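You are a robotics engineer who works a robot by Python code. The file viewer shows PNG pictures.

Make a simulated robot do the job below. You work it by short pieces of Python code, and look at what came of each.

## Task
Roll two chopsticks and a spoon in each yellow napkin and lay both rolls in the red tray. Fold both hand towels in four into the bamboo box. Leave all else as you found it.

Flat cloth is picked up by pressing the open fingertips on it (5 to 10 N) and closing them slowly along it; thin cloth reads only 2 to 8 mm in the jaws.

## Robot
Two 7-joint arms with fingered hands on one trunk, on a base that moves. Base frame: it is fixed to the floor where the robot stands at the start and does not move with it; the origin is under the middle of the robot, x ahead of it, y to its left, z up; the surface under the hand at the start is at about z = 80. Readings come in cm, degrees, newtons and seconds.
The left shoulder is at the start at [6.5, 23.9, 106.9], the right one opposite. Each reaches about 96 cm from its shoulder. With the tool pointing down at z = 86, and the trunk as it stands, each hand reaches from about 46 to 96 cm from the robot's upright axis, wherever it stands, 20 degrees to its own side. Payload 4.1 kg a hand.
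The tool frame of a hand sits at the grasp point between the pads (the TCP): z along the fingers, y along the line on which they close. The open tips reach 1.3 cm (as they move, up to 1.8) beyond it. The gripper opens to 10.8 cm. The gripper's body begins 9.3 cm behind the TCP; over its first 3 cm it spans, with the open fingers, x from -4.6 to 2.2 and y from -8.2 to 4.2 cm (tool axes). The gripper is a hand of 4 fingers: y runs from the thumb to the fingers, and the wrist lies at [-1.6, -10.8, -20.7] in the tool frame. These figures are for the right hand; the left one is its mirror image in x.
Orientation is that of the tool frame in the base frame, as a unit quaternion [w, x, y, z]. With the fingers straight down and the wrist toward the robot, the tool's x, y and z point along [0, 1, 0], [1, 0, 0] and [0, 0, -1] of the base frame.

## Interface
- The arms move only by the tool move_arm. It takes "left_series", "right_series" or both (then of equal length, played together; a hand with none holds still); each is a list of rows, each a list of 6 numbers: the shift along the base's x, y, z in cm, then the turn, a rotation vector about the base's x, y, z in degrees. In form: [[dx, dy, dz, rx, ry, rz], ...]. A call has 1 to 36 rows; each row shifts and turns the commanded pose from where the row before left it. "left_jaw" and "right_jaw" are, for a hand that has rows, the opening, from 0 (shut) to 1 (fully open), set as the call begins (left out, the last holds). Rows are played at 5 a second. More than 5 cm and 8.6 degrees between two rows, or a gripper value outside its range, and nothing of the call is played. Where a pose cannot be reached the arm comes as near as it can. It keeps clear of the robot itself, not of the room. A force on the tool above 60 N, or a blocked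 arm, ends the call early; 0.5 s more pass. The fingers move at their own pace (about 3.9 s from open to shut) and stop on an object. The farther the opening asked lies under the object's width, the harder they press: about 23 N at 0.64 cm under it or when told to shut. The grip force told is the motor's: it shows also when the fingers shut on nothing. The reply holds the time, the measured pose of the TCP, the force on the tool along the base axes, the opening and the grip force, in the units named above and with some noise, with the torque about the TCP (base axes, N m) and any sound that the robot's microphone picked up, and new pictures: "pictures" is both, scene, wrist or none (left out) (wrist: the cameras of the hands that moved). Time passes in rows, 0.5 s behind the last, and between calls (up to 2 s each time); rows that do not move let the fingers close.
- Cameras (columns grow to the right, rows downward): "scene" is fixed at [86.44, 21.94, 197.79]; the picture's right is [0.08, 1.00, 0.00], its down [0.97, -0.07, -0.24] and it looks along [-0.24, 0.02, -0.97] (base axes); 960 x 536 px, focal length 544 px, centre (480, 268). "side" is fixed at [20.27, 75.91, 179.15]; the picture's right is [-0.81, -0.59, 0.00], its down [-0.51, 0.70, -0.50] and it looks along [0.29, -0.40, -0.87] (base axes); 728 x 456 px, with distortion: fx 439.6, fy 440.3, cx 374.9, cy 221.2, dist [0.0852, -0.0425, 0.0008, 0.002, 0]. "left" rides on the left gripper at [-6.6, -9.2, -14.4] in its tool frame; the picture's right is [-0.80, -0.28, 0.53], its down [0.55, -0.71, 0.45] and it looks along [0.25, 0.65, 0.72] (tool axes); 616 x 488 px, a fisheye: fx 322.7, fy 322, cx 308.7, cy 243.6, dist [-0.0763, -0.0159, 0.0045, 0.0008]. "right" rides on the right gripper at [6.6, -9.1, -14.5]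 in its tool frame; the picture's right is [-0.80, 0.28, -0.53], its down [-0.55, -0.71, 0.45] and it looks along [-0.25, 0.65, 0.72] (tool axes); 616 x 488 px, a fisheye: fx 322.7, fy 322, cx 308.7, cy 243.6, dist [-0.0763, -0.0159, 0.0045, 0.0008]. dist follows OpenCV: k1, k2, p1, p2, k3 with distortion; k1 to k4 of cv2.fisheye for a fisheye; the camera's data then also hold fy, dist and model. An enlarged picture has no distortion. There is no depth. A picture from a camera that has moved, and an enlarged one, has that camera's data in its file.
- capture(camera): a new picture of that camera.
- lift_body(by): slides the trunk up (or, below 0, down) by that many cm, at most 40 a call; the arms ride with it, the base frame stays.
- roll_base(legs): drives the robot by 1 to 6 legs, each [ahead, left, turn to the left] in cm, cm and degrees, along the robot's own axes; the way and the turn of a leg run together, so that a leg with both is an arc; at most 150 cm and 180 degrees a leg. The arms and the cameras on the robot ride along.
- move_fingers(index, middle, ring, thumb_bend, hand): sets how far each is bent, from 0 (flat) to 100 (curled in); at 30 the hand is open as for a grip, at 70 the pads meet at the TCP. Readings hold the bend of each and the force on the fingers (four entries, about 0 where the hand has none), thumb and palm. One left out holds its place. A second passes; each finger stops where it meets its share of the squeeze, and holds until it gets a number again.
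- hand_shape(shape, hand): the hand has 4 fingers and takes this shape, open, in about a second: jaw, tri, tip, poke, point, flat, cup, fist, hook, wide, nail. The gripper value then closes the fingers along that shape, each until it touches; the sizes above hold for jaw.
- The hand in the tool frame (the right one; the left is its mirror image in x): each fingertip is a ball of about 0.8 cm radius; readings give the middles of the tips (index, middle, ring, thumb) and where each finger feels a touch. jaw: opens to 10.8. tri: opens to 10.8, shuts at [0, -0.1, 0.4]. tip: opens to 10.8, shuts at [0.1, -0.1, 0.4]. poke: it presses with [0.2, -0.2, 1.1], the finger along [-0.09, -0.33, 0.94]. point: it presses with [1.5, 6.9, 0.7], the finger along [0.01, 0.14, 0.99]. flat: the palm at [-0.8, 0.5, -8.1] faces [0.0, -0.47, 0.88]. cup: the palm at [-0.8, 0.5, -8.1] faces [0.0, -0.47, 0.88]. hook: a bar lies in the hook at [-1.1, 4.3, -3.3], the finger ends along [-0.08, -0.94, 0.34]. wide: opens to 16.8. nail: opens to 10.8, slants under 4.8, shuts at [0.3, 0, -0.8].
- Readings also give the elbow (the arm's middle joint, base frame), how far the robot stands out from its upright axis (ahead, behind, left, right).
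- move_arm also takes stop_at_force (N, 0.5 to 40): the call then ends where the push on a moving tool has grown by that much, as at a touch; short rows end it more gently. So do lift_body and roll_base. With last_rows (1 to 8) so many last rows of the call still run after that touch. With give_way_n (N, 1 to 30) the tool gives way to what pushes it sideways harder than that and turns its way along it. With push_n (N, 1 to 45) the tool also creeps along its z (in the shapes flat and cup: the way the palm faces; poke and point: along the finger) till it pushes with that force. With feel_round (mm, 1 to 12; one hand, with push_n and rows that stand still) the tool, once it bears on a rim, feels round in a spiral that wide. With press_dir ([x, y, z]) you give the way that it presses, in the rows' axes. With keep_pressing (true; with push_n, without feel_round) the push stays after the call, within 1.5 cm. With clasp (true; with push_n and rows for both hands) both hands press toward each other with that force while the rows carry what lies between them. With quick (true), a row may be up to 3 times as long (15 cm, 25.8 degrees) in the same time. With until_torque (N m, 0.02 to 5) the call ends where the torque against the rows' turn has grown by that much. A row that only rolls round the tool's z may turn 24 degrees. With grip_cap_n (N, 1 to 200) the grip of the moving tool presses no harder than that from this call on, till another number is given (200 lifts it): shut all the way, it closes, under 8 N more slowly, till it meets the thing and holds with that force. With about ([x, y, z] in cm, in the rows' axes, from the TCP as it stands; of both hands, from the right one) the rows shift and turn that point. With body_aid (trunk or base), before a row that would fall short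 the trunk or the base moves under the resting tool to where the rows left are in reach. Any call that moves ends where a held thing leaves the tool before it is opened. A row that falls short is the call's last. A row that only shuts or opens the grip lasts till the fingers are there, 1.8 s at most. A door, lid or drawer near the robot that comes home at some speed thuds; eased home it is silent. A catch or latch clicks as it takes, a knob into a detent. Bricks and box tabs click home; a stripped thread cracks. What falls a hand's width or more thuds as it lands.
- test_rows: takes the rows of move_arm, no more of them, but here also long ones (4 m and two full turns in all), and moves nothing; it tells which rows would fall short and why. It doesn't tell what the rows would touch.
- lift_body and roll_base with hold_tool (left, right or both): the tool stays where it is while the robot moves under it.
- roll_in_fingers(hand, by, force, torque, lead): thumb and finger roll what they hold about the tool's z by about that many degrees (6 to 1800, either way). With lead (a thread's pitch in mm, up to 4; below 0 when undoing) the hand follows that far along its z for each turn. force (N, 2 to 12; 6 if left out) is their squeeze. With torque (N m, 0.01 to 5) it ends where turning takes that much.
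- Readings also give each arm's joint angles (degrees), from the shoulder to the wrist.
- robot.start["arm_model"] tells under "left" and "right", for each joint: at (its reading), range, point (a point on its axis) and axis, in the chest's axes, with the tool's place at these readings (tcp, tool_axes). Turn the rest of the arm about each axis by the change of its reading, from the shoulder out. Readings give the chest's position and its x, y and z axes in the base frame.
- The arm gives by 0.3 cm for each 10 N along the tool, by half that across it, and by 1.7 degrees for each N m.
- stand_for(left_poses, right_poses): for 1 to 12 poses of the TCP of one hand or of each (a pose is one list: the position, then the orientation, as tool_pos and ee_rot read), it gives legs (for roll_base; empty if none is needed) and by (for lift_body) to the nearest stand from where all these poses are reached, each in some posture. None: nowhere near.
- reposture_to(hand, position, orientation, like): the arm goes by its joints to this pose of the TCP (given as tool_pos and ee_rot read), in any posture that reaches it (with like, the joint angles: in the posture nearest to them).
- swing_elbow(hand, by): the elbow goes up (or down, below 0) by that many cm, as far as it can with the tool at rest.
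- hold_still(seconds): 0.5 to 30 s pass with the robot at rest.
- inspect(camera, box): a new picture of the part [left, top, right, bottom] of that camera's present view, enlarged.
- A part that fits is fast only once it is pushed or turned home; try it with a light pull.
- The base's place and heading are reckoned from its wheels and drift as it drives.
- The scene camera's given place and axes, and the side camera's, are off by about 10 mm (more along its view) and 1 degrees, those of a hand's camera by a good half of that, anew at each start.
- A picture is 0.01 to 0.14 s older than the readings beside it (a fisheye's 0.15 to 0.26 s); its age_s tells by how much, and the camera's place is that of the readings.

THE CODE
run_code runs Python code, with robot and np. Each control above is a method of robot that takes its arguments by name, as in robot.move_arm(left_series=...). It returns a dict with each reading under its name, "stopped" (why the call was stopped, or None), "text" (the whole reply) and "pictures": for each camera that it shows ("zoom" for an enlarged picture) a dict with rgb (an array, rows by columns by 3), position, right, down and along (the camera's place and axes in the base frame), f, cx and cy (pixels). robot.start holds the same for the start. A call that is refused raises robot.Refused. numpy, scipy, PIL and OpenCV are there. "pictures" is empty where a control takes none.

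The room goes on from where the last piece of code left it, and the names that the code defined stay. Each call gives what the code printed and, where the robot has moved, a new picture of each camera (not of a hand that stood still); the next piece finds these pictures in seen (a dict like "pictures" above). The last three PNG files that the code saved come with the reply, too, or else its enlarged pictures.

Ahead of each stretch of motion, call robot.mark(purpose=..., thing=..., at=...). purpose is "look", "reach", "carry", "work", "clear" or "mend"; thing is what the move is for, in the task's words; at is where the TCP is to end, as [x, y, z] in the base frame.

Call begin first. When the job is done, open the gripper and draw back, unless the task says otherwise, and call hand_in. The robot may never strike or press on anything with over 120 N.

Request:
begin()

```text
The code runs in /workdir/runs/start0.
t: 0.0
left_tool_pos: [42.6, 54.33, 99.41]
left_ee_rot: [-0.001, 0.707, 0.707, -0.001]
left_ft_force: [0.0, 0.0, 0.0]
left_wrist_torque: [0.0, 0.0, 0.0]
left_gripper_width: 10.76
left_grasp_force: 0.0
left_shape: jaw
left_bend: [30.0, 30.0, 30.0, 30.0]
left_finger forces: [0.0, 0.1, 0.1, 0.1, 0.0, 0.0]
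left_fingertips: [[-0.92, 6.13, 0.3], [0.99, 6.2, 0.35], [2.87, 6.17, -0.07], [0.67, -6.1, 0.23]]
left_joint angles: [-14.3, 76.5, 46.5, 129.5, 82.7, -90.2, 26.2]
left_elbow: [4.2, 61.7, 100.1]
right_tool_pos: [56.16, 2.34, 98.83]
right_ee_rot: [0.0, 0.707, 0.707, -0.001]
right_ft_force: [0.0, 0.0, 0.0]
right_wrist_torque: [0.0, 0.0, 0.0]
right_gripper_width: 10.79
right_grasp_force: 0.1
right_shape: jaw
right_bend: [30.0, 30.0, 30.0, 30.0]
right_finger forces: [0.0, 0.0, 0.0, 0.1, 0.0, 0.0]
right_fingertips: [[0.94, 6.1, 0.38], [-1.09, 6.24, 0.42], [-2.78, 6.24, -0.03], [-0.74, -6.09, 0.22]]
right_joint angles: [98.8, 39.8, -67.0, 103.8, -110.6, 92.5, -96.6]
right_elbow: [45.0, -32.7, 119.2]
trunk travel left (down, up): [-57.5, 36.5]
robot x, y, heading: [0.12, 0.02, 0.1]
stands out: [64.0, 29.0, 69.0, 38.0]
chest position: [0.33, 0.21, 106.77]
chest axes: [[1.0, 0.0, -0.0031], [0.0, 1.0, -0.002], [0.0031, 0.002, 1.0]]
at 0 s; pictures: scene, right, left, side
```

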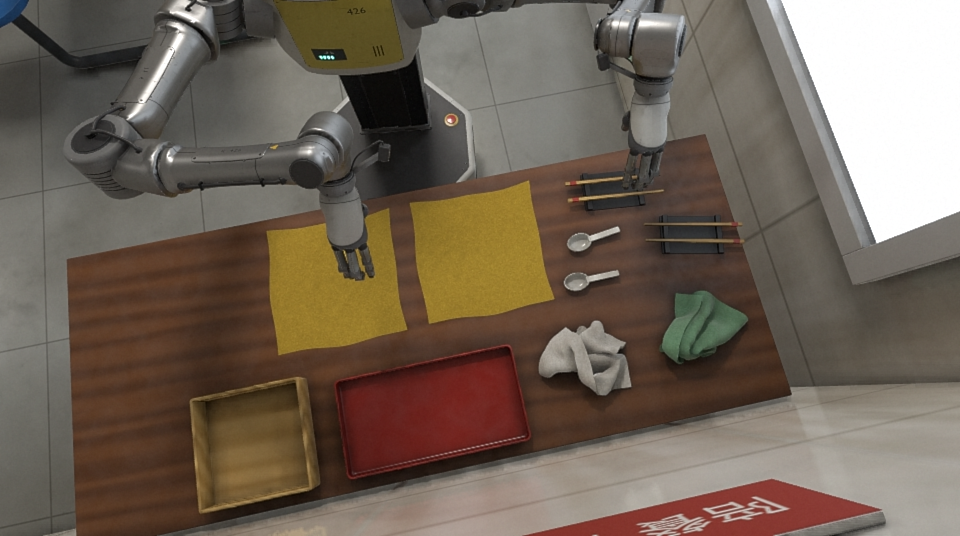

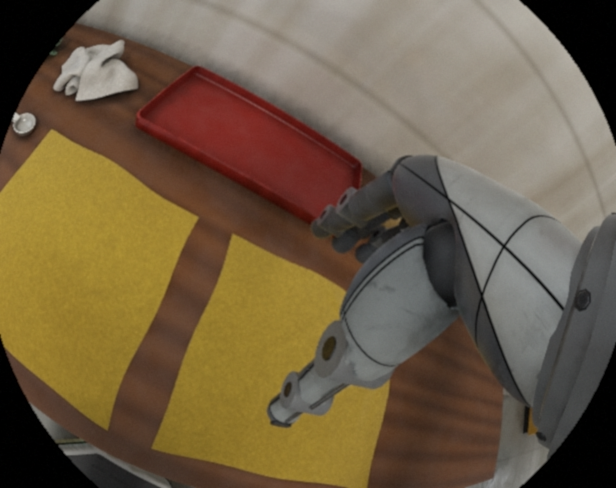

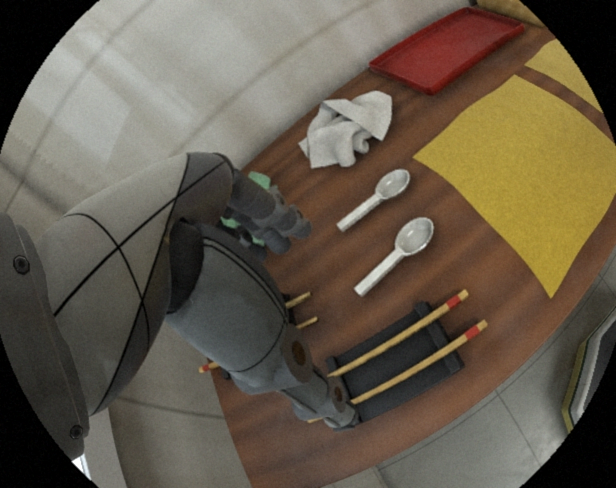

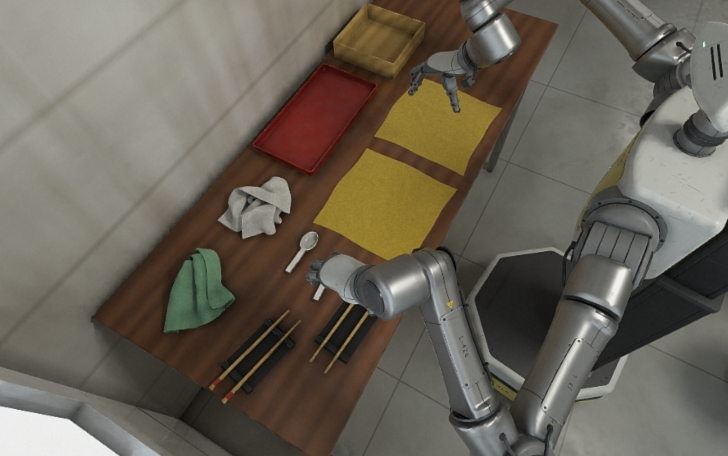

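```python
import numpy as np, cv2, json
from PIL import Image
from scipy.spatial.transform import Rotation as Rot
print(robot.start.keys())
for k,v in robot.start['pictures'].items():
    print(k,{a:b for a,b in v.items() if a!='rgb'})
print(json.dumps(robot.start['arm_model'])[:3000])
r=robot.inspect(camera='scene',box=[520,140,800,300]); print(r['text'])
z1=r['pictures']['zoom']; print({a:b for a,b in z1.items() if a!='rgb'}, z1['rgb'].shape)
r=robot.inspect(camera='scene',box=[520,270,800,420]); z2=r['pictures']['zoom']
r=robot.inspect(camera='side',box=[140,160,420,420]); z3=r['pictures']['zoom']
```

```text
dict_keys(['stopped', 'text', 't', 'left_tool_pos', 'left_ee_rot', 'left_ft_force', 'left_wrist_torque', 'left_gripper_width', 'left_grasp_force', 'left_shape', 'left_bend', 'left_finger forces', 'left_fingertips', 'left_joint angles', 'left_elbow', 'right_tool_pos', 'right_ee_rot', 'right_ft_force', 'right_wrist_torque', 'right_gripper_width', 'right_grasp_force', 'right_shape', 'right_bend', 'right_finger forces', 'right_fingertips', 'right_joint angles', 'right_elbow', 'trunk travel left (down, up)', 'robot x, y, heading', 'stands out', 'chest position', 'chest axes', 'pictures', 'arm_model'])
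scene {'position': array([ 86.44,  21.94, 197.79]), 'right': array([0.0759, 0.9971, 0.    ]), 'down': array([ 0.969 , -0.0738, -0.236 ]), 'along': array([-0.2353,  0.0179, -0.9718]), 'f': 543.8, 'cx': 480.0, 'cy': 268.0, 'age_s': 0.11}
right {'position': array([ 47.02,   8.89, 113.3 ]), 'right': array([ 0.2847, -0.7964,  0.5336]), 'down': array([-0.7058, -0.5508, -0.4456]), 'along': array([ 0.6488, -0.2497, -0.7189]), 'f': 322.7, 'cx': 308.7, 'cy': 243.6, 'fy': 322.0, 'dist': array([-0.0763, -0.0159,  0.0045,  0.0008]), 'model': 'fisheye', 'age_s': 0.23}
left {'position': array([ 33.6 ,  47.81, 113.83]), 'right': array([-0.2828, -0.7986, -0.5313]), 'down': array([-0.707 ,  0.5479, -0.4472]), 'along': array([ 0.6483,  0.2492, -0.7195]), 'f': 322.7, 'cx': 308.7, 'cy': 243.6, 'fy': 322.0, 'dist': array([-0.0763, -0.0159,  0.0045,  0.0008]), 'model': 'fisheye', 'age_s': 0.18}
side {'position': array([ 20.27,  75.91, 179.15]), 'right': array([-0.8089, -0.5879,  0.    ]), 'down': array([-0.5095,  0.7011, -0.4988]), 'along': array([ 0.2932, -0.4035, -0.8667]), 'f': 439.6, 'cx': 374.9, 'cy': 221.2, 'fy': 440.3, 'dist': array([ 0.0852, -0.0425,  0.0008,  0.002 ,  0.    ]), 'model': 'radial', 'age_s': 0.089}
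{"left": {"at": [-14.27, 76.48, 46.46, 129.54, 82.73, -90.18, 26.18], "range": [[-66.0, 170.0], [-23.0, 147.0], [-147.0, 147.0], [2.0, 144.0], [-164.0, 164.0], [-115.0, 115.0], [-172.0, 172.0]], "point": [[6.67, 16.35, 0.08], [6.13, 23.69, 0.16], [4.69, 34.81, -2.34], [3.92, 61.47, -6.5], [12.78, 59.59, -0.21], [31.05, 55.48, 13.78], [34.39, 55.5, 9.41]], "axis": [[0.0009, -0.9548, -0.2974], [0.9699, 0.0733, -0.2324], [0.1253, -0.968, 0.2173], [0.559, -0.1121, -0.8216], [-0.7119, 0.4432, -0.5448], [-0.3511, -0.8964, -0.2706], [-0.606, -0.0028, 0.7955]], "slides": [false, false, false, false, false, false, false], "tcp": [41.98, 53.93, -6.86], "tool_axes": [[0.0002, 1.0, 0.0036], [1.0, -0.0002, 0.0052], [0.0052, 0.0036, -1.0]]}, "right": {"at": [98.79, 39.83, -67.01, 103.76, -110.61, 92.55, -96.62], "range": [[-66.0, 170.0], [-23.0, 147.0], [-147.0, 147.0], [2.0, 144.0], [-164.0, 164.0], [-115.0, 115.0], [-172.0, 172.0]], "point": [[6.67, -16.78, 0.02], [8.81, -23.4, 2.41], [19.28, -27.15, 5.29], [44.62, -32.94, 12.55], [48.32, -22.75, 14.58], [44.62, 0.28, 13.08], [47.96, 0.29, 8.7]], "axis": [[-0.0009, -0.9559, 0.2936], [0.1557, -0.2902, -0.9442], [0.9113, -0.3266, 0.2507], [-0.2922, -0.0842, 0.9526], [0.065, 0.9921, 0.1076], [-0.7902, 0.117, -0.6016], [0.6059, 0.0018, -0.7955]], "slides": [false, false, false, false, false, false, false], "tcp": [55.55, 1.95, -7.56], "tool_axes": [[0.0003, 1.0, 0.0025], [1.0, -0.0003, 0.0051], [0.0051, 0.0025, -1.0]]}}
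3.35 times; it has an f, cx and cy of its own
{'position': array([ 86.44,  21.94, 197.79]), 'right': array([0.0759, 0.9971, 0.    ]), 'down': array([ 0.969 , -0.0738, -0.236 ]), 'along': array([-0.2353,  0.0179, -0.9718]), 'f': 1821.6, 'cx': -123.0, 'cy': 428.8, 'age_s': 0.11} (536, 960, 3)
at 0 s; pictures: 002_zoom.png, 003_zoom.png, 004_zoom.png
```

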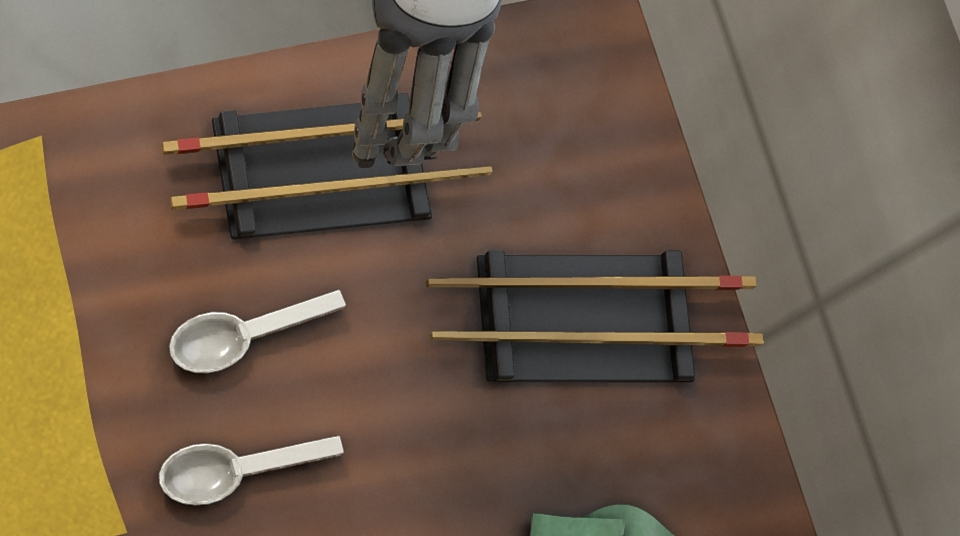

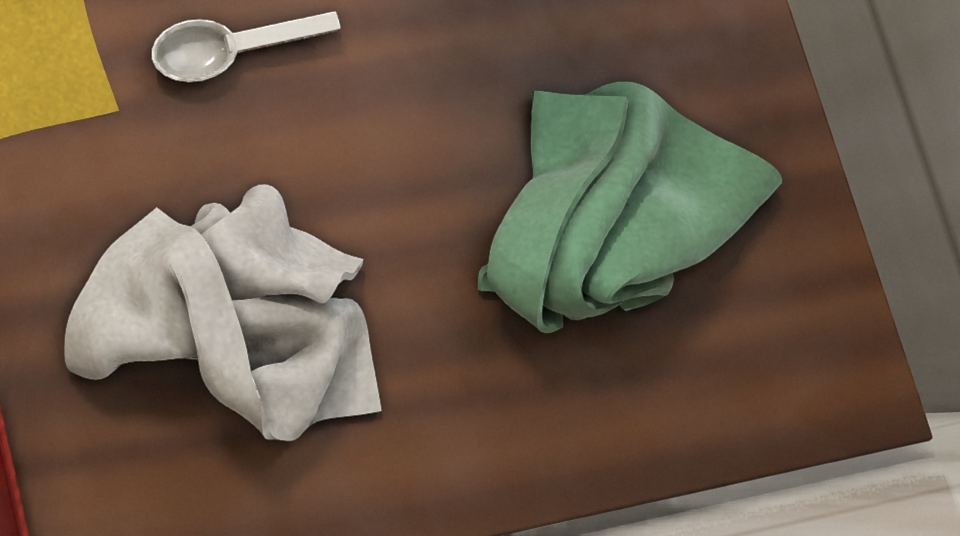

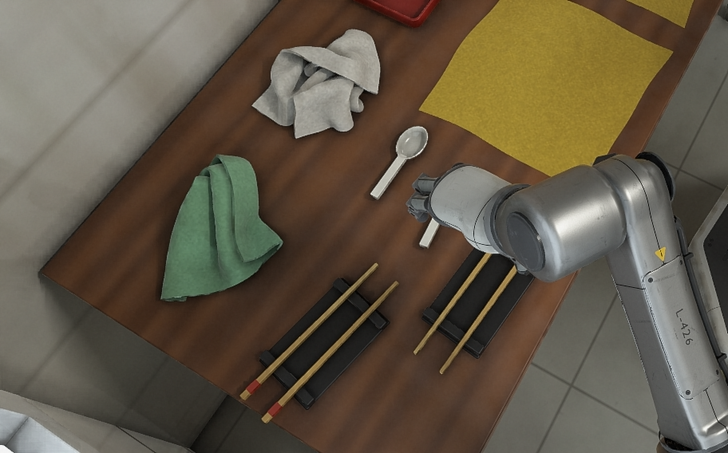

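```python
from PIL import ImageDraw
def axes(c): return np.array([c['right'],c['down'],c['along']],float)
def proj(c,P):
    P=np.atleast_2d(np.array(P,float)); Q=(P-np.array(c['position']))@axes(c).T
    f=c['f']; fy=c.get('fy',f); m=c.get('model')
    if m=='fisheye':
        r=np.hypot(Q[:,0],Q[:,1]); th=np.arctan2(r,Q[:,2]); k=c['dist']
        td=th*(1+k[0]*th**2+k[1]*th**4+k[2]*th**6+k[3]*th**8); s=td/np.maximum(r,1e-9)
        x=Q[:,0]*s;y=Q[:,1]*s
    else:
        x=Q[:,0]/Q[:,2];y=Q[:,1]/Q[:,2]
        if m=='radial':
            k1,k2,p1,p2,k3=c['dist']; r2=x*x+y*y; d=1+k1*r2+k2*r2**2+k3*r2**3
            x,y=x*d+2*p1*x*y+p2*(r2+2*x*x), y*d+p1*(r2+2*y*y)+2*p2*x*y
    return np.stack([f*x+c['cx'],fy*y+c['cy']],1)
def ray(c,uv):
    uv=np.atleast_2d(np.array(uv,float)); f=c['f']; fy=c.get('fy',f); m=c.get('model')
    K=np.array([[f,0,c['cx']],[0,fy,c['cy']],[0,0,1.]])
    if m=='fisheye':
        xd=(uv[:,0]-c['cx'])/f; yd=(uv[:,1]-c['cy'])/fy; td=np.hypot(xd,yd); th=td.copy(); k=c['dist']
        for i in range(30):
            g=th*(1+k[0]*th**2+k[1]*th**4+k[2]*th**6+k[3]*th**8)-td
            th-=g/(1+3*k[0]*th**2+5*k[1]*th**4+7*k[2]*th**6+9*k[3]*th**8)
        s=np.sin(th)/np.maximum(td,1e-9); d=np.stack([xd*s,yd*s,np.cos(th)],1)
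    elif m=='radial':
        n=cv2.undistortPoints(uv.reshape(-1,1,2),K,np.array(c['dist'])).reshape(-1,2); d=np.c_[n,np.ones(len(n))]
    else: d=np.c_[(uv[:,0]-c['cx'])/f,(uv[:,1]-c['cy'])/fy,np.ones(len(uv))]
    d=d@axes(c); return d/np.linalg.norm(d,axis=1)[:,None]
def hit(c,uv,z=80.):
    d=ray(c,uv); p=np.array(c['position']); t=(z-p[2])/d[:,2]; return np.round(p+d*t[:,None],2)
def tri(obs):
    A=np.zeros((3,3));b=np.zeros(3);L=[]
    for c,uv in obs:
        d=ray(c,uv)[0];p=np.array(c['position']);M=np.eye(3)-np.outer(d,d);A+=M;b+=M@p;L.append((M,p))
    X=np.linalg.solve(A,b); return np.round(X,2),[round(float(np.linalg.norm(M@(X-p))),2) for M,p in L]
def ortho(c,x0,x1,y0,y1,z=80.,s=8,grid=10,name=None):
    # picture: right=+y, down=+x (like the scene camera)
    xs=np.arange(x0,x1,1/s); ys=np.arange(y0,y1,1/s); Y,X=np.meshgrid(ys,xs)
    uv=proj(c,np.stack([X.ravel(),Y.ravel(),np.full(X.size,z)],1)).astype(np.float32)
    im=cv2.remap(np.ascontiguousarray(c['rgb']),uv[:,0].reshape(X.shape),uv[:,1].reshape(X.shape),cv2.INTER_CUBIC)
    if grid:
        o=im.copy()
        for x in np.arange(np.ceil(x0/grid)*grid,x1,grid):
            r=int(round((x-x0)*s)); cv2.line(o,(0,r),(o.shape[1],r),(0,255,255),1)
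        for y in np.arange(np.ceil(y0/grid)*grid,y1,grid):
            r=int(round((y-y0)*s)); cv2.line(o,(r,0),(r,o.shape[0]),(0,255,255),1)
        im=cv2.addWeighted(o,.3,im,.7,0)
        for x in np.arange(np.ceil(x0/grid)*grid,x1,grid): cv2.putText(im,'%g'%x,(2,int((x-x0)*s)-2),0,.4,(0,255,255),1)
        for y in np.arange(np.ceil(y0/grid)*grid,y1,grid): cv2.putText(im,'%g'%y,(int((y-y0)*s)+2,12),0,.4,(0,255,255),1)
    if name: Image.fromarray(im).save(name)
    return im
S0=robot.start['pictures']
ortho(S0['scene'],30,115,-70,90,s=8,name='o1.png')
ortho(S0['side'],30,115,-70,90,s=8,name='o2.png')
ortho(S0['left'],30,115,-70,90,s=8,name='o3.png')
print('table',hit(S0['scene'],[[67,259],[705,135],[791,394]]))
print('nap R',hit(S0['scene'],[[266,231],[388,209],[407,330],[278,354]]))
print('nap L',hit(S0['scene'],[[410,203],[529,181],[554,299],[429,323]]))
print('tray',hit(S0['scene'],[[334,380],[512,345],[531,440],[349,479]],82))
print('box',hit(S0['scene'],[[190,398],[306,377],[320,486],[199,513]],86))
```

```text
table [[ 48.84 -67.89  80.  ]
 [ 29.63  79.74  80.  ]
 [ 90.18  87.47  80.  ]]
nap R [[ 45.63 -23.59  80.  ]
 [ 42.46   4.17  80.  ]
 [ 70.52   7.27  80.  ]
 [ 73.57 -20.57  80.  ]]
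nap L [[41.39  9.25 80.  ]
 [38.08 37.02 80.  ]
 [66.15 39.8  80.  ]
 [69.36 12.11 80.  ]]
tray [[80.07 -8.13 82.  ]
 [75.66 29.56 82.  ]
 [95.1  31.69 82.  ]
 [99.77 -5.38 82.  ]]
box [[ 81.64 -35.84  86.  ]
 [ 79.27 -12.72  86.  ]
 [100.15 -10.04  86.  ]
 [103.24 -33.08  86.  ]]
at 0 s; pictures: o1.png, o2.png, o3.png
```

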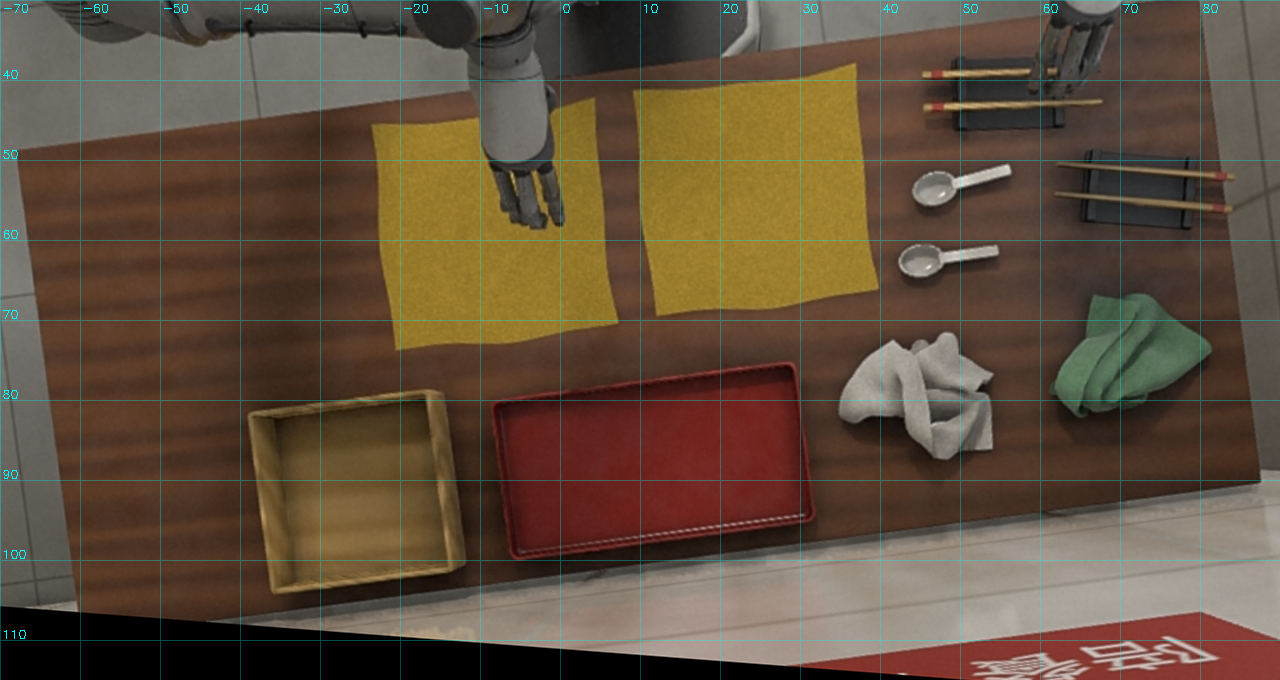

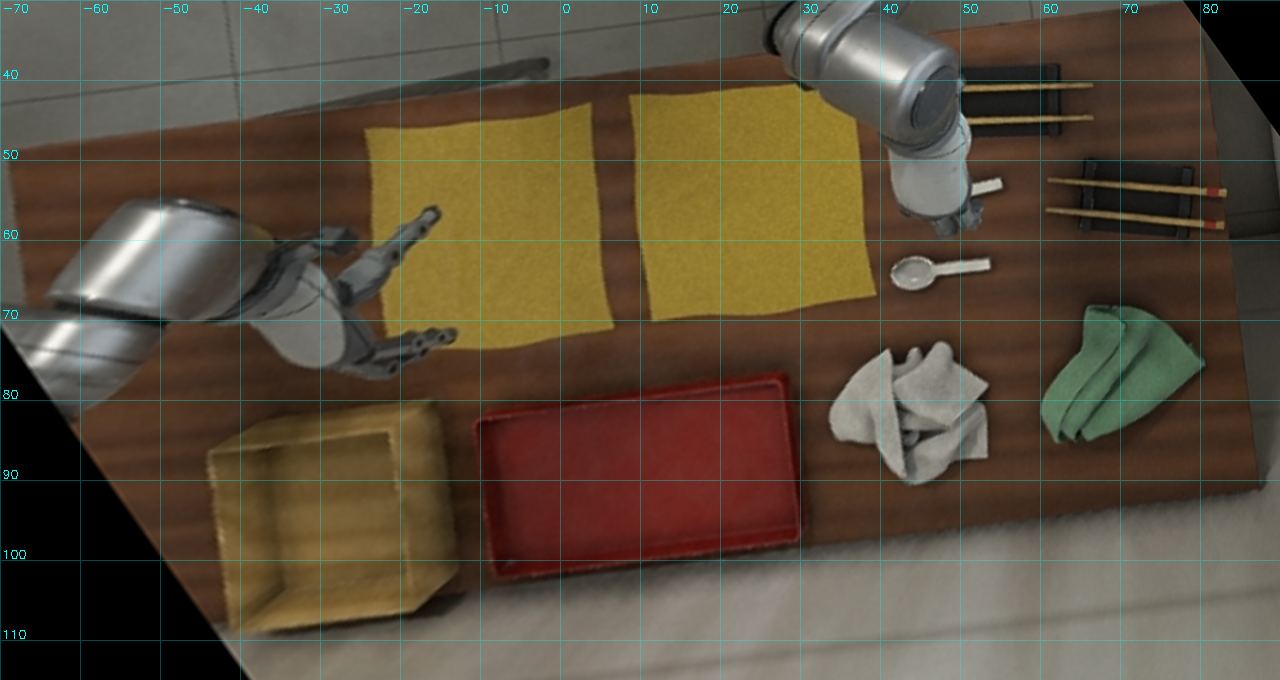

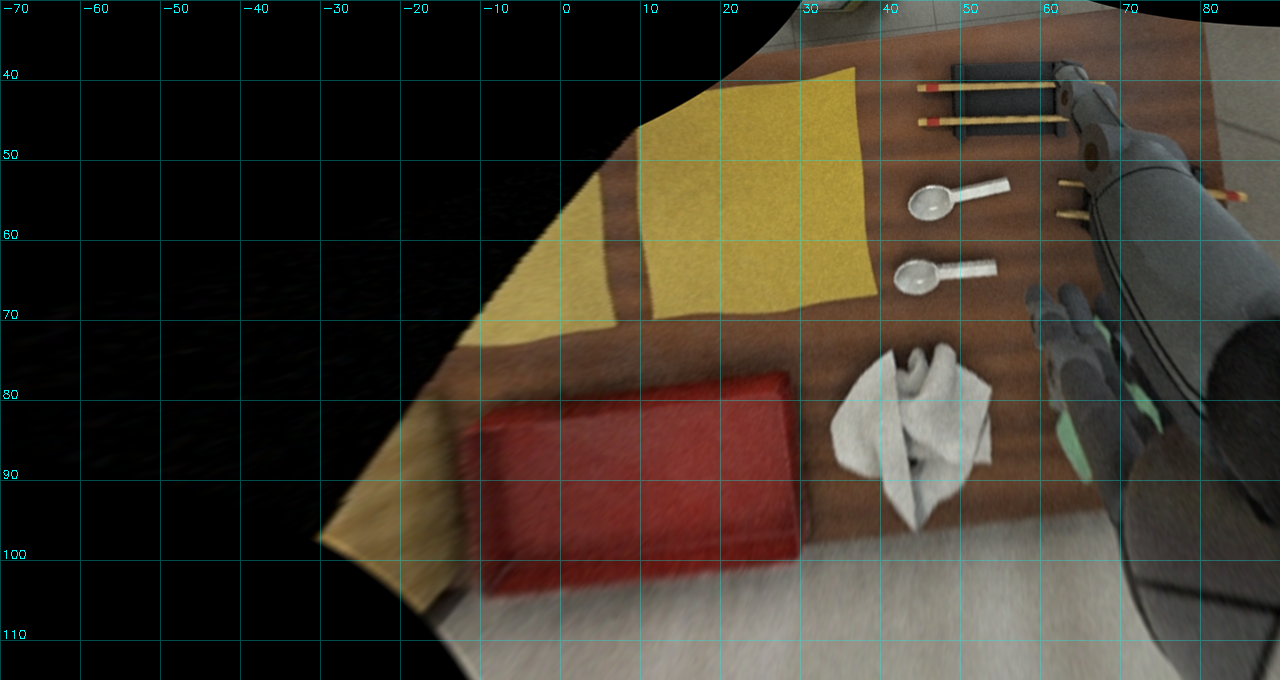

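```python
def zoom(cam,box,name=None):
    z=robot.inspect(camera=cam,box=[int(b) for b in box])['pictures']['zoom']
    if name: Image.fromarray(z['rgb']).save(name)
    return z
Z={}
Z['sc_a']=zoom('scene',[545,160,705,250],'a.png')
Z['sc_b']=zoom('scene',[610,190,770,280],'b.png')
Z['sd_b']=zoom('side',[195,295,375,410],'c.png')
```

```text
at 0 s; pictures: a.png, b.png, c.png
```

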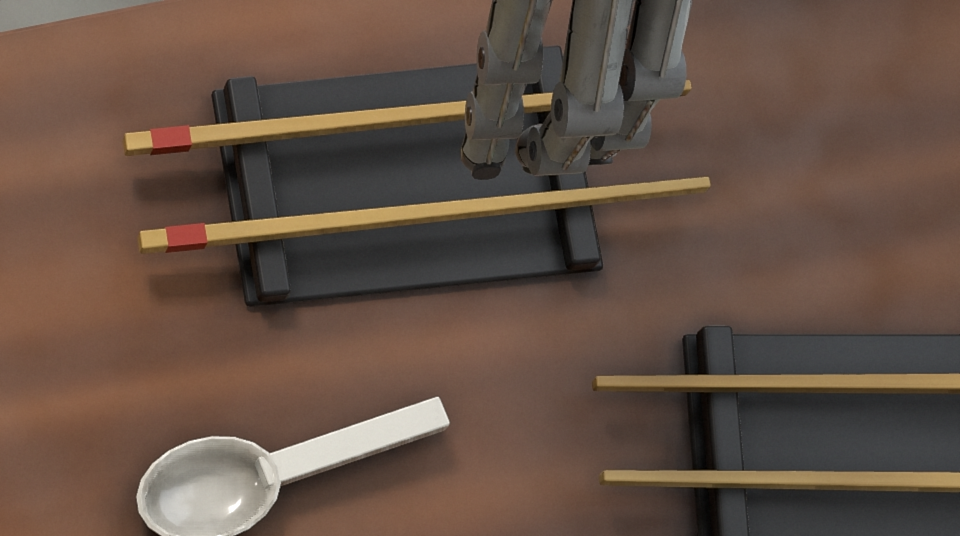

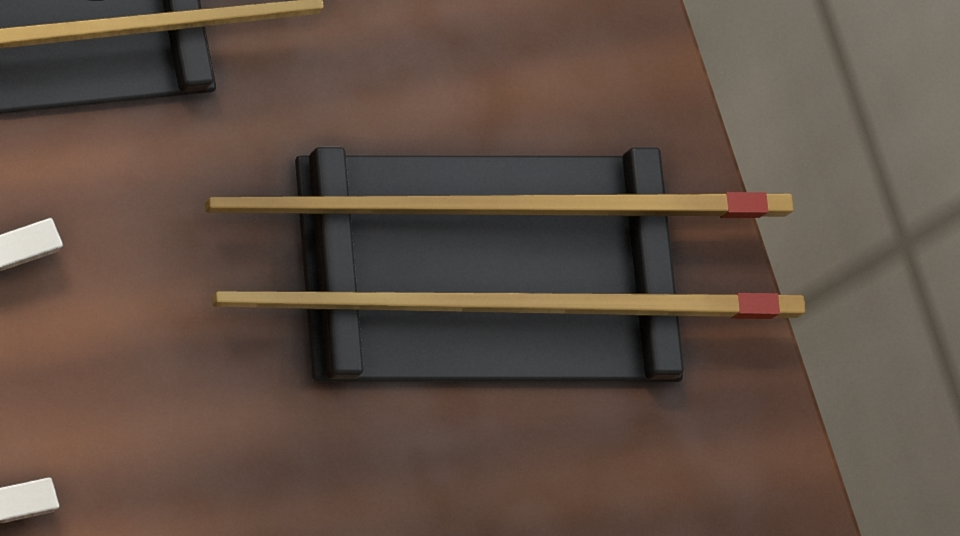

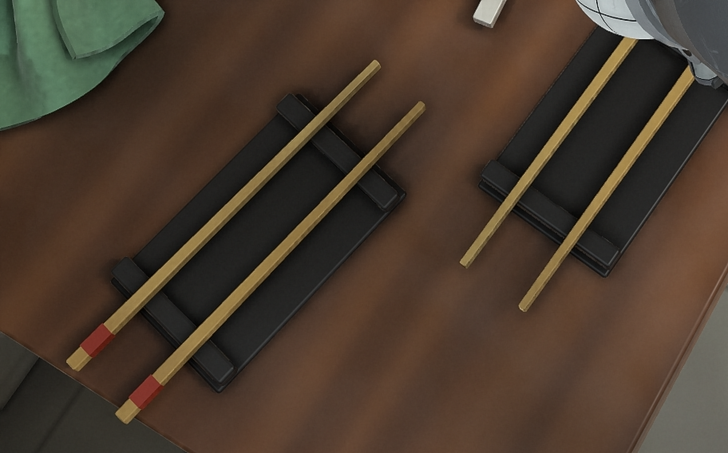

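```python
Z['l_a']=zoom('left',[300,270,500,440],'a.png')
Z['l_s']=zoom('left',[320,160,460,300],'b.png')
Z['sd_s']=zoom('side',[240,210,370,310],'c.png')
```

```text
at 0 s; pictures: a.png, b.png, c.png
```

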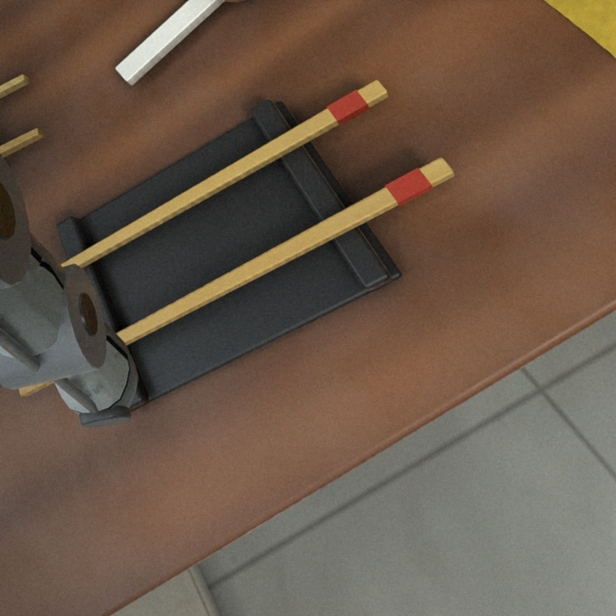

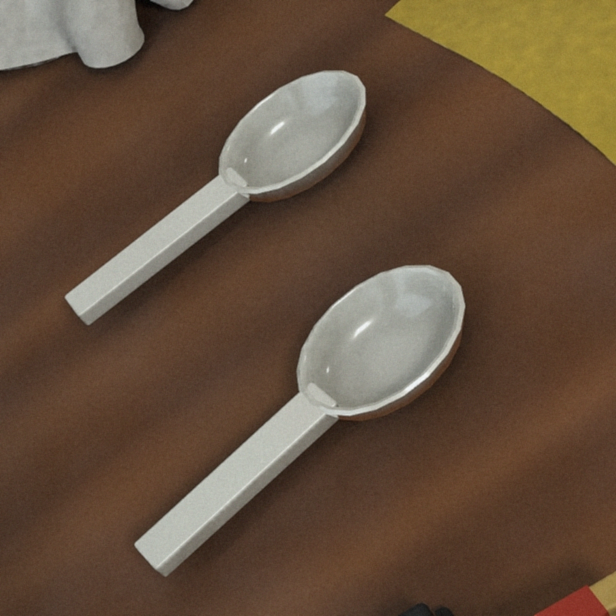

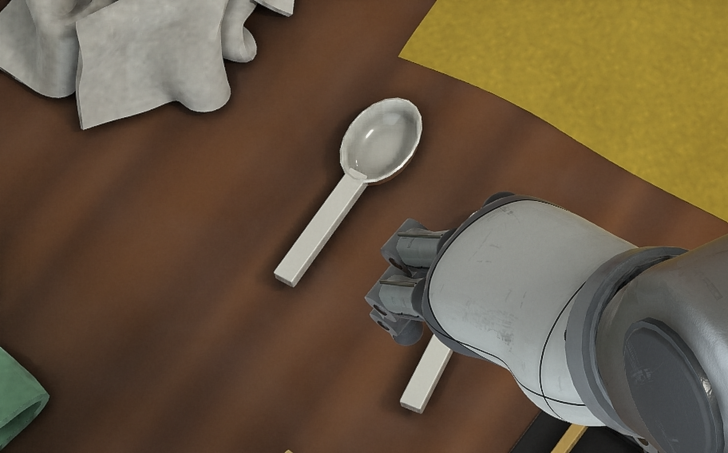

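```python
def yellow(rgb):
    h=cv2.cvtColor(cv2.GaussianBlur(rgb,(5,5),0),cv2.COLOR_RGB2HSV)
    return ((h[...,0]>19)&(h[...,0]<35)&(h[...,1]>130)&(h[...,2]>85))
def zoom_at(cam,c,P,hw=45):
    u,v=proj(c,P)[0]; H,W=c['rgb'].shape[:2]
    hh=hw*H/W if cam in('scene','side') else hw
    b=[max(0,u-hw),max(0,v-hh),min(W,u+hw),min(H,v+hh)]
    return zoom(cam,b)
NC={'R0':[45.6,-23.6],'R1':[42.5,4.2],'R2':[70.5,7.3],'R3':[73.6,-20.6],'L0':[41.4,9.25],'L1':[38.1,37.0],'L2':[66.15,39.8],'L3':[69.4,12.1]}
cen={'R':np.array([58,-8.2]),'L':np.array([53.8,24.5])}
OBS=[];tiles=[]
for cam in ['scene','side','left','right']:
    c=S0[cam];H,W=c['rgb'].shape[:2]
    for k,p in NC.items():
        P=[*p,80.1];u,v=proj(c,P)[0]
        if not(8<u<W-8 and 8<v<H-8): continue
        if np.dot(np.array(P)-c['position'],c['along'])<5: continue
        try: z=zoom_at(cam,c,P,hw=60 if cam=='scene' else 45)
        except Exception as e: print(cam,k,e); continue
        m=yellow(z['rgb']); m=cv2.morphologyEx(m.astype(np.uint8),cv2.MORPH_OPEN,np.ones((3,3)))>0
        vv,uu=np.nonzero(m)
        if len(uu)==0: continue
        w=hit(z,np.c_[uu,vv],80.1)[:,:2]; ok=np.linalg.norm(w-p,axis=1)<3
        if ok.sum()<50: continue
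        d=np.array(p)-cen[k[0]]; i=np.argmax(np.where(ok,w@d,-1e9)); uv=(int(uu[i]),int(vv[i]))
        OBS.append([cam,k,z,uv]); t=z['rgb'].copy(); cv2.circle(t,uv,6,(255,0,0),1)
        t=cv2.copyMakeBorder(t,60,60,60,60,0)[uv[1]:uv[1]+120,uv[0]:uv[0]+120].copy(); cv2.putText(t,cam+k,(2,12),0,.45,(255,255,255)); tiles.append(t)
        print(cam,k,w[i])
while len(tiles)%8: tiles.append(np.zeros((120,120,3),np.uint8))
Image.fromarray(np.vstack([np.hstack(tiles[i:i+8]) for i in range(0,len(tiles),8)])).save('a.png')
def R_of(q): return Rot.from_quat([q[1],q[2],q[3],q[0]])
def tips(st,h): return R_of(st[h+'_ee_rot']).apply(np.array(st[h+'_fingertips']))+np.array(st[h+'_tool_pos'])
def tipview(cam,c,st,h,hw):
    T=tips(st,h); z=zoom_at(cam,c,T.mean(0),hw); t=z['rgb'].copy()
    for P,uv in zip(T,proj(z,T)):
        r=z['f']*0.8/np.linalg.norm(P-z['position']); cv2.circle(t,(int(uv[0]),int(uv[1])),int(r),(255,0,0),1)
    return z,t
zl,t1=tipview('left',S0['left'],robot.start,'left',140); zr,t2=tipview('right',S0['right'],robot.start,'right',140)
Image.fromarray(np.hstack([t1,t2])).save('b.png')
zs,t3=tipview('side',S0['side'],robot.start,'right',60); zc,t4=tipview('scene',S0['scene'],robot.start,'right',80)
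Image.fromarray(np.hstack([t3,t4[:t3.shape[0]]])).save('c.png')
```

```text
scene R0 [ 45.68 -23.42]
scene R1 [42.33  4.38]
scene R2 [70.45  7.29]
scene R3 [ 73.78 -20.42]
scene L0 [41.42  9.21]
scene L1 [38.06 37.01]
scene L2 [66.15 39.9 ]
scene L3 [69.51 12.14]
side R0 [ 45.98 -24.25]
side R1 [42.59  3.88]
side R2 [70.7   6.79]
side R3 [ 71.95 -21.39]
side L0 [41.76  8.71]
side L2 [66.54 39.52]
side L3 [69.89 11.61]
left R2 [70.18  7.07]
left L1 [38.28 36.85]
left L2 [66.42 39.64]
left L3 [69.59 11.99]
right R1 [42.76  4.53]
right R2 [70.98  7.25]
right L0 [41.93  9.35]
right L2 [66.97 39.95]
right L3 [70.12 12.07]
at 0 s; pictures: a.png, b.png, c.png
```

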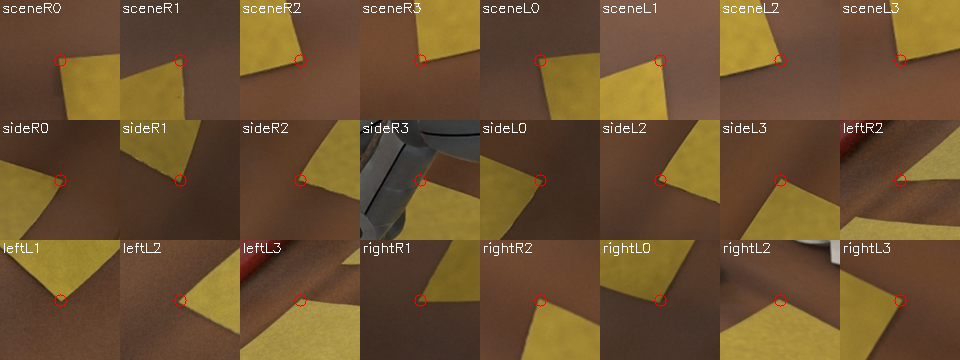

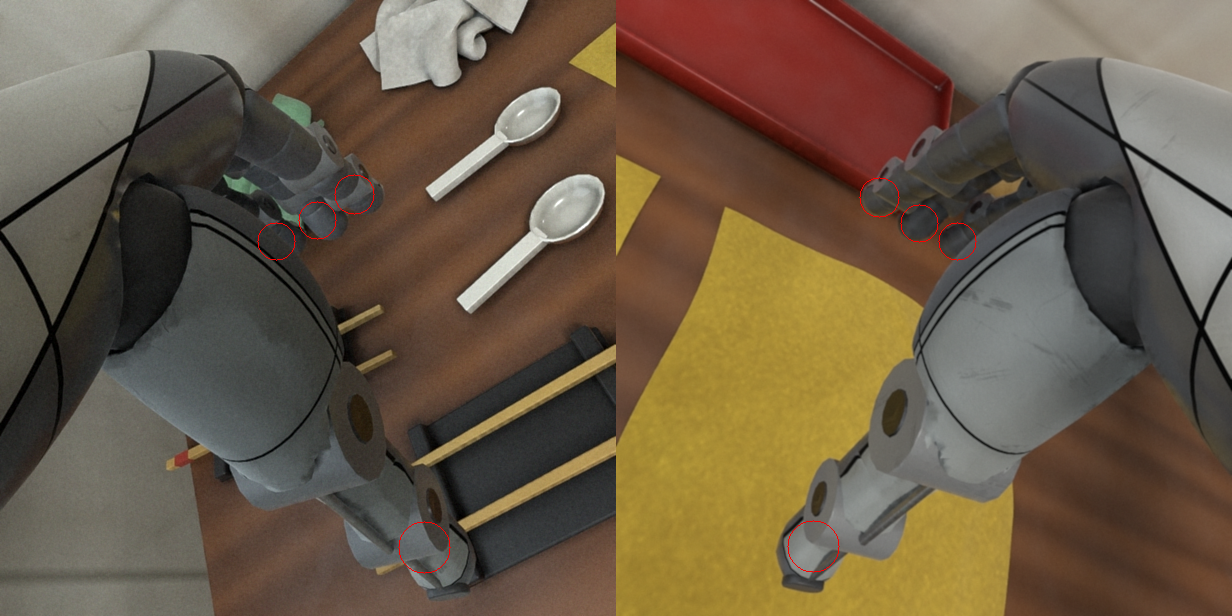

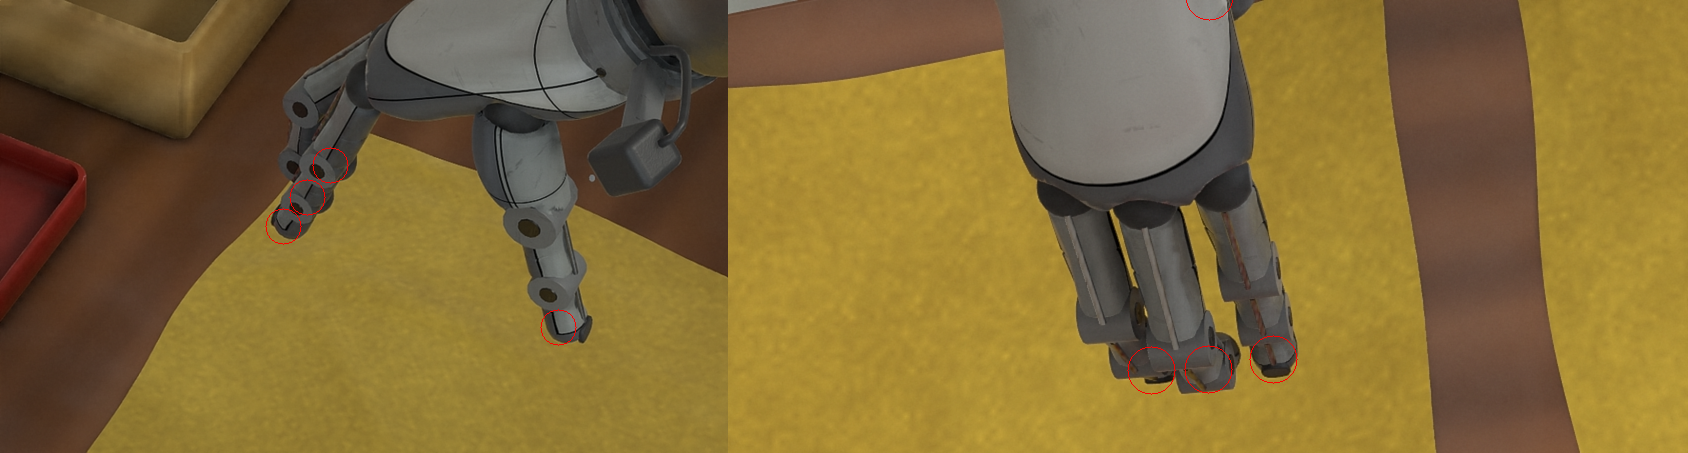

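```python
from scipy.optimize import least_squares
OBS=[o for o in OBS if not(o[0]=='side' and o[1]=='R3')]
def add(cam,z,d):
    for k,uv in d.items(): OBS.append([cam,k,z,uv])
add('scene',Z['sc_a'],dict(A1e=(126,142),A1t=(691,86),A2e=(141,240),A2t=(709,181),S1e=(444,410)))
add('scene',Z['sc_b'],dict(B1t=(210,203),B1e=(792,203),B2t=(217,298),B2e=(804,304),S2e=(55,491)))
add('side',Z['sd_b'],dict(B2t=(376,62),B2e=(73,364),B1t=(420,104),B1e=(122,415),A2t=(464,263),A1t=(523,307)))
add('left',Z['l_a'],dict(A2e=(383,87),A1e=(448,165),B2t=(24,78),B1t=(39,131),A1t=(21,390)))
add('left',Z['l_s'],dict(S2e=(74,307),S1e=(147,557)))
add('side',Z['sd_s'],dict(S2e=(283,277),S1e=(410,404)))
TL,TR=tips(robot.start,'left'),tips(robot.start,'right')
CTRL=[('left',zl,(361,197),TL[0]),('left',zl,(326,220),TL[1]),('left',zl,(438,555),TL[3]),
      ('right',zr,(263,199),TR[0]),('right',zr,(301,224),TR[1]),('right',zr,(341,240),TR[2]),('right',zr,(195,550),TR[3]),
      ('side',zs,(291,221),TR[0]),('side',zs,(566,324),TR[3]),('scene',zc,(545,356),TR[0])]
CAMS=['scene','side','left','right']; CORR={k:np.zeros(6) for k in CAMS}
RAW={k:axes(S0[k]) for k in CAMS}
def corr(c,cam,p=None,base=None):
    # correction in the camera's own mount axes (base: axes of the unzoomed camera)
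    p=CORR[cam] if p is None else p
    A=axes(c); B=A if base is None else base
    Rw=Rot.from_rotvec(B.T@np.radians(p[3:])); d=dict(c)
    d['position']=np.array(c['position'])+B.T@p[:3]; A2=Rw.apply(A); d['right'],d['down'],d['along']=A2; return d
def bundle(zt=None):
    names=sorted({o[1] for o in OBS}); X0=[]
    for n in names:
        ob=[(o[2],o[3]) for o in OBS if o[1]==n]
        X0.append(tri(ob)[0] if len(ob)>1 else hit(ob[0][0],ob[0][1],80.1)[0])
    def res(x):
        r=[];P=x[25:].reshape(-1,3)
        for i,k in enumerate(CAMS):
            p=x[6*i:6*i+6]; s=1 if i<2 else .55
            r+=list(p[:3]/(0.6*s))+list(p[3:]/(0.6*s))
        r.append((x[24]-80)/1 if zt is None else (x[24]-zt)/.03)
        for n,X in zip(names,P):
            if n[0] in 'RL': r.append((X[2]-x[24]-.15)/.06)
        for o in OBS:
            cam,k,z,uv=o[:4]; i=CAMS.index(cam); c=corr(z,cam,x[6*i:6*i+6],o[4] if len(o)>4 else RAW[cam]); X=P[names.index(k)]
            r+=list((proj(c,X)[0]-uv)/c['f']*np.linalg.norm(X-c['position'])/.06)
        for o in CTRL:
            cam,z,uv,X=o[:4]; i=CAMS.index(cam); c=corr(z,cam,x[6*i:6*i+6],o[4] if len(o)>4 else RAW[cam])
            r+=list((proj(c,X)[0]-uv)/c['f']*np.linalg.norm(X-c['position'])/.18)
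        return np.array(r)
    s=least_squares(res,np.r_[np.zeros(24),80,np.ravel(X0)],loss='soft_l1')
    for i,k in enumerate(CAMS): CORR[k]=s.x[6*i:6*i+6]; print(k,CORR[k].round(2))
    print('table',s.x[24],'rms',np.sqrt(np.mean(s.fun**2)))
    return dict(zip(names,s.x[25:].reshape(-1,3).round(2)))
PT=bundle()
for k,v in PT.items(): print(k,v)
print({k:np.round(Z['l_a'][k]-S0['left'][k],3) for k in ('right','along')})
```

```text
scene [ 0.25 -0.08 -0.21 -0.22 -0.09  0.19]
side [ 0.18 -0.03  0.05 -0.1  -0.25  0.11]
left [-0.3  -0.07  0.17  0.11 -0.07 -0.18]
right [ 0.12  0.   -0.05  0.06 -0.26 -0.17]
table 80.16357577820416 rms 0.529743764897318
A1e [40.79 45.03 82.21]
A1t [40.21 66.87 82.17]
A2e [44.75 45.15 82.14]
A2t [44.15 66.94 82.26]
B1e [53.48 83.18 82.3 ]
B1t [51.75 61.59 82.12]
B2e [57.39 82.91 82.23]
B2t [55.42 61.31 82.16]
L0 [41.86  9.29 80.31]
L1 [38.63 37.08 80.32]
L2 [66.66 39.89 80.33]
L3 [69.95 12.17 80.3 ]
R0 [ 46.02 -23.34  80.34]
R1 [42.71  4.48 80.3 ]
R2 [70.71  7.28 80.31]
R3 [ 74.08 -20.46  80.31]
S1e [52.28 55.76 81.85]
S2e [62.19 54.3  81.87]
{'right': array([0., 0., 0.]), 'along': array([0., 0., 0.])}
at 0 s; pictures: none, as the robot has not moved
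```

```python
R0=Rot.from_matrix(np.array([[0,1,0],[1,0,0],[0,0,-1.]]).T)
def ori(yaw=0,tilt=0,roll=0):
    # tilt>0: wrist goes over toward the fingers' side (away from robot); roll about the closing line
    return Rot.from_euler('z',yaw,degrees=True)*Rot.from_euler('y',tilt,degrees=True)*Rot.from_euler('x',roll,degrees=True)*R0
def quat(R): q=R.as_quat(); return [float(q[3]),float(q[0]),float(q[1]),float(q[2])]
ST=dict(robot.start)
def pose(h): return np.array(ST[h+'_tool_pos'],float),R_of(ST[h+'_ee_rot'])
def ypr(R): return (R*R0.inv()).as_euler('ZYX',degrees=True).round(1)
def upd(r,show=None):
    for k,v in r.items():
        if k not in('pictures','text'): ST[k]=v
    if r.get('stopped'): print('STOPPED:',r['stopped'])
    for l in r['text'].split('\n'):
        if any(w in l.lower() for w in('sound','short','heard','thud','click','slip')): print('  >>',l)
    for h in show or []:
        print('t',ST['t'],h,ST[h+'_tool_pos'],'ypr',ypr(pose(h)[1]),'F',ST[h+'_ft_force'],'w',ST[h+'_gripper_width'],'g',ST[h+'_grasp_force'],'ff',ST[h+'_finger forces'])
    return r
def dense(start,wps,blend):
    # wps: list of (pos,R); returns a function of s in [0,len(wps)] with rounded corners
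    P=[np.array(start[0],float)]+[np.array(w[0],float) for w in wps]; Rs=[start[1]]
    for w in wps: Rs.append(w[1] if w[1] is not None else Rs[-1])
    return P,Rs
def plan(W,v=4.0,w=7.0,vend=None,vstart=None,blend=3.0,acc=1.3):
    hs=list(W); n=len(W[hs[0]]); D={h:dense(pose(h),W[h],blend) for h in hs}
    # common parameter: length-like measure per leg
    L=[max(max(np.linalg.norm(D[h][0][i+1]-D[h][0][i]),np.degrees((D[h][1][i+1]*D[h][1][i].inv()).magnitude())*v/w) for h in hs)+1e-6 for i in range(n)]
    K=np.r_[0,np.cumsum(L)]
    def lin(h,s):
        i=int(min(n-1,max(0,np.searchsorted(K,s,side='right')-1))); a=(s-K[i])/L[i]; P,Rs=D[h]
        return P[i]+a*(P[i+1]-P[i]),Rot.from_rotvec(a*(Rs[i+1]*Rs[i].inv()).as_rotvec())*Rs[i]
    def at(h,s):
        for j in range(1,n):
            b=min(blend,L[j-1]/2,L[j]/2)
            if abs(s-K[j])<b:
                t=(s-K[j]+b)/(2*b); A,B,C=lin(h,K[j]-b),lin(h,K[j]),lin(h,K[j]+b)
                rv=(1-t)**2*(A[1]*B[1].inv()).as_rotvec()+t*t*(C[1]*B[1].inv()).as_rotvec()
                return (1-t)**2*A[0]+2*t*(1-t)*B[0]+t*t*C[0],Rot.from_rotvec(rv)*B[1]
        return lin(h,s)
    T=K[-1]; ve=vend if vend else min(v,1.0); vs=vstart if vstart else min(v,1.3)
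    ss=np.linspace(0,T,400); sp=np.minimum(v,np.minimum(np.sqrt(vs**2+2*acc*ss),np.sqrt(ve**2+2*acc*.6*(T-ss))))
    tt=np.r_[0,np.cumsum(np.diff(ss)/((sp[1:]+sp[:-1])/2))]; N=max(1,int(np.ceil(tt[-1]))); S=np.interp(np.linspace(0,tt[-1],N+1),tt,ss)
    out={}
    for h in hs:
        Q=[at(h,s) for s in S]
        out[h]=[[float(x) for x in np.r_[b[0]-a[0],np.degrees((b[1]*a[1].inv()).as_rotvec())].round(4)] for a,b in zip(Q[:-1],Q[1:])]
    return out
def play(rows,jaw=None,show=True,**kw):
    hs=list(rows); N=len(rows[hs[0]]); r=None
    for i in range(0,N,36):
        a={h+'_series':rows[h][i:i+36] for h in hs}
        if jaw is not None and i==0:
            for h in hs:
                j=jaw.get(h) if isinstance(jaw,dict) else jaw
                if j is not None: a[h+'_jaw']=float(j)
        r=upd(robot.move_arm(**a,**kw),hs if show else None)
        if r.get('stopped'): break
    return r
def go(left=None,right=None,jaw=None,v=4.0,w=7.0,vend=None,vstart=None,blend=3.0,hold=0,**kw):
    W={h:x for h,x in(('left',left),('right',right)) if x}
    rows=plan(W,v,w,vend,vstart,blend)
    for h in rows: rows[h]+= [[0.]*6]*hold
    return play(rows,jaw,**kw)
def test(left=None,right=None):
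    a={}
    for h,x in(('left',left),('right',right)):
        if x:
            P,Rs=dense(pose(h),x,0); a[h+'_series']=[[float(t) for t in np.r_[P[i+1]-P[i],np.degrees((Rs[i+1]*Rs[i].inv()).as_rotvec())]] for i in range(len(x))]
    return robot.test_rows(**a)['text']
def cap(cam):
    c=robot.capture(camera=cam)['pictures'][cam]; return corr(c,cam)
def czoom(cam,box,name=None):
    base=axes(robot.capture(camera=cam)['pictures'][cam]) if cam in('left','right') else RAW[cam]
    return corr(zoom(cam,box,name),cam,None,base)
print('left wall foot',hit(S0['scene'],[[622,110],[812,384]],0))
print('front wall foot?',hit(S0['scene'],[[812,385],[950,381]],0), hit(S0['scene'],[[230,528],[790,398]],80))
print(test(left=[([42.5,55,82.3],ori(1.6)),([42.5,55,90],ori(1.6)),([55,-9,90],ori(6)),([55,-9,82],ori(6))]))
print(test(left=[([54.5,73,90],ori(-5)),([54.5,73,82.3],ori(-5))]))
print(test(left=[([42,34,90],ori(6)),([42,34,81.5],ori(6)),([50,35,85],ori(6,45)),([64,37,81.5],ori(6)),([44,34,85],ori(6,-30))]))
print(test(right=[([44,13,90],ori(6)),([44,13,81.5],ori(6)),([52,14,85],ori(6,45)),([66,15,81.5],ori(6)),([46,13,85],ori(6,-30))]))
print(test(left=[([46,2,90],ori(6)),([46,2,81.5],ori(6)),([54,3,85],ori(6,45)),([68,4,81.5],ori(6)),([48,2,85],ori(6,-30))]))
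```

```text
left wall foot [[-22.4   87.57   0.  ]
 [ 89.87 140.15   0.  ]]
front wall foot? [[ 90.22 140.08   0.  ]
 [ 92.57 189.41  -0.  ]] [[107.41 -29.73  80.  ]
 [ 90.98  87.09  80.  ]]
left hand would fall short: row 3, 4 (row 3: joint 1, 4 at its end (1 is at the shoulder); short by 47.8 cm and 3.0 degrees; another posture of the arm reaches the last pose; with body_aid the robot looks for a place from which the rows are in reach)
left fingertips at the last pose, as now bent (base frame): [[61.0, -9.4, 81.7], [60.9, -7.5, 81.7], [60.8, -5.7, 82.1], [48.7, -9.0, 81.9]]
every row is in reach
left fingertips at the last pose, as now bent (base frame): [[60.4, 71.5, 82.0], [60.6, 73.4, 82.0], [60.8, 75.1, 82.4], [48.4, 74.1, 82.2]]
left hand would fall short: row 1, 2, 3, 5 (row 1: joint 4 at its end (1 is at the shoulder); short by 11.8 cm and 3.0 degrees; the last pose is in reach with the trunk moved by 5.0 cm; with body_aid the robot looks for a place from which the rows are in reach)
left fingertips at the last pose, as now bent (base frame): [[49.4, 33.6, 87.8], [49.3, 35.5, 87.9], [48.9, 37.2, 88.2], [38.7, 34.1, 81.9]]
every row is in reach
right fingertips at the last pose, as now bent (base frame): [[51.3, 14.4, 87.8], [51.5, 12.5, 87.8], [51.5, 10.7, 88.2], [40.8, 11.7, 81.9]]
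left hand would fall short: row 1, 2, 3, 4, 5 (row 1: joint 1, 4 at its end (1 is at the shoulder); short by 39.9 cm and 4.0 degrees; another posture of the arm reaches the last pose; with body_aid the robot looks for a place from which the rows are in reach)
left fingertips at the last pose, as now bent (base frame): [[53.4, 1.6, 87.8], [53.3, 3.5, 87.9], [52.9, 5.2, 88.2], [42.7, 2.1, 81.9]]
at 0 s; pictures: scene, side
```

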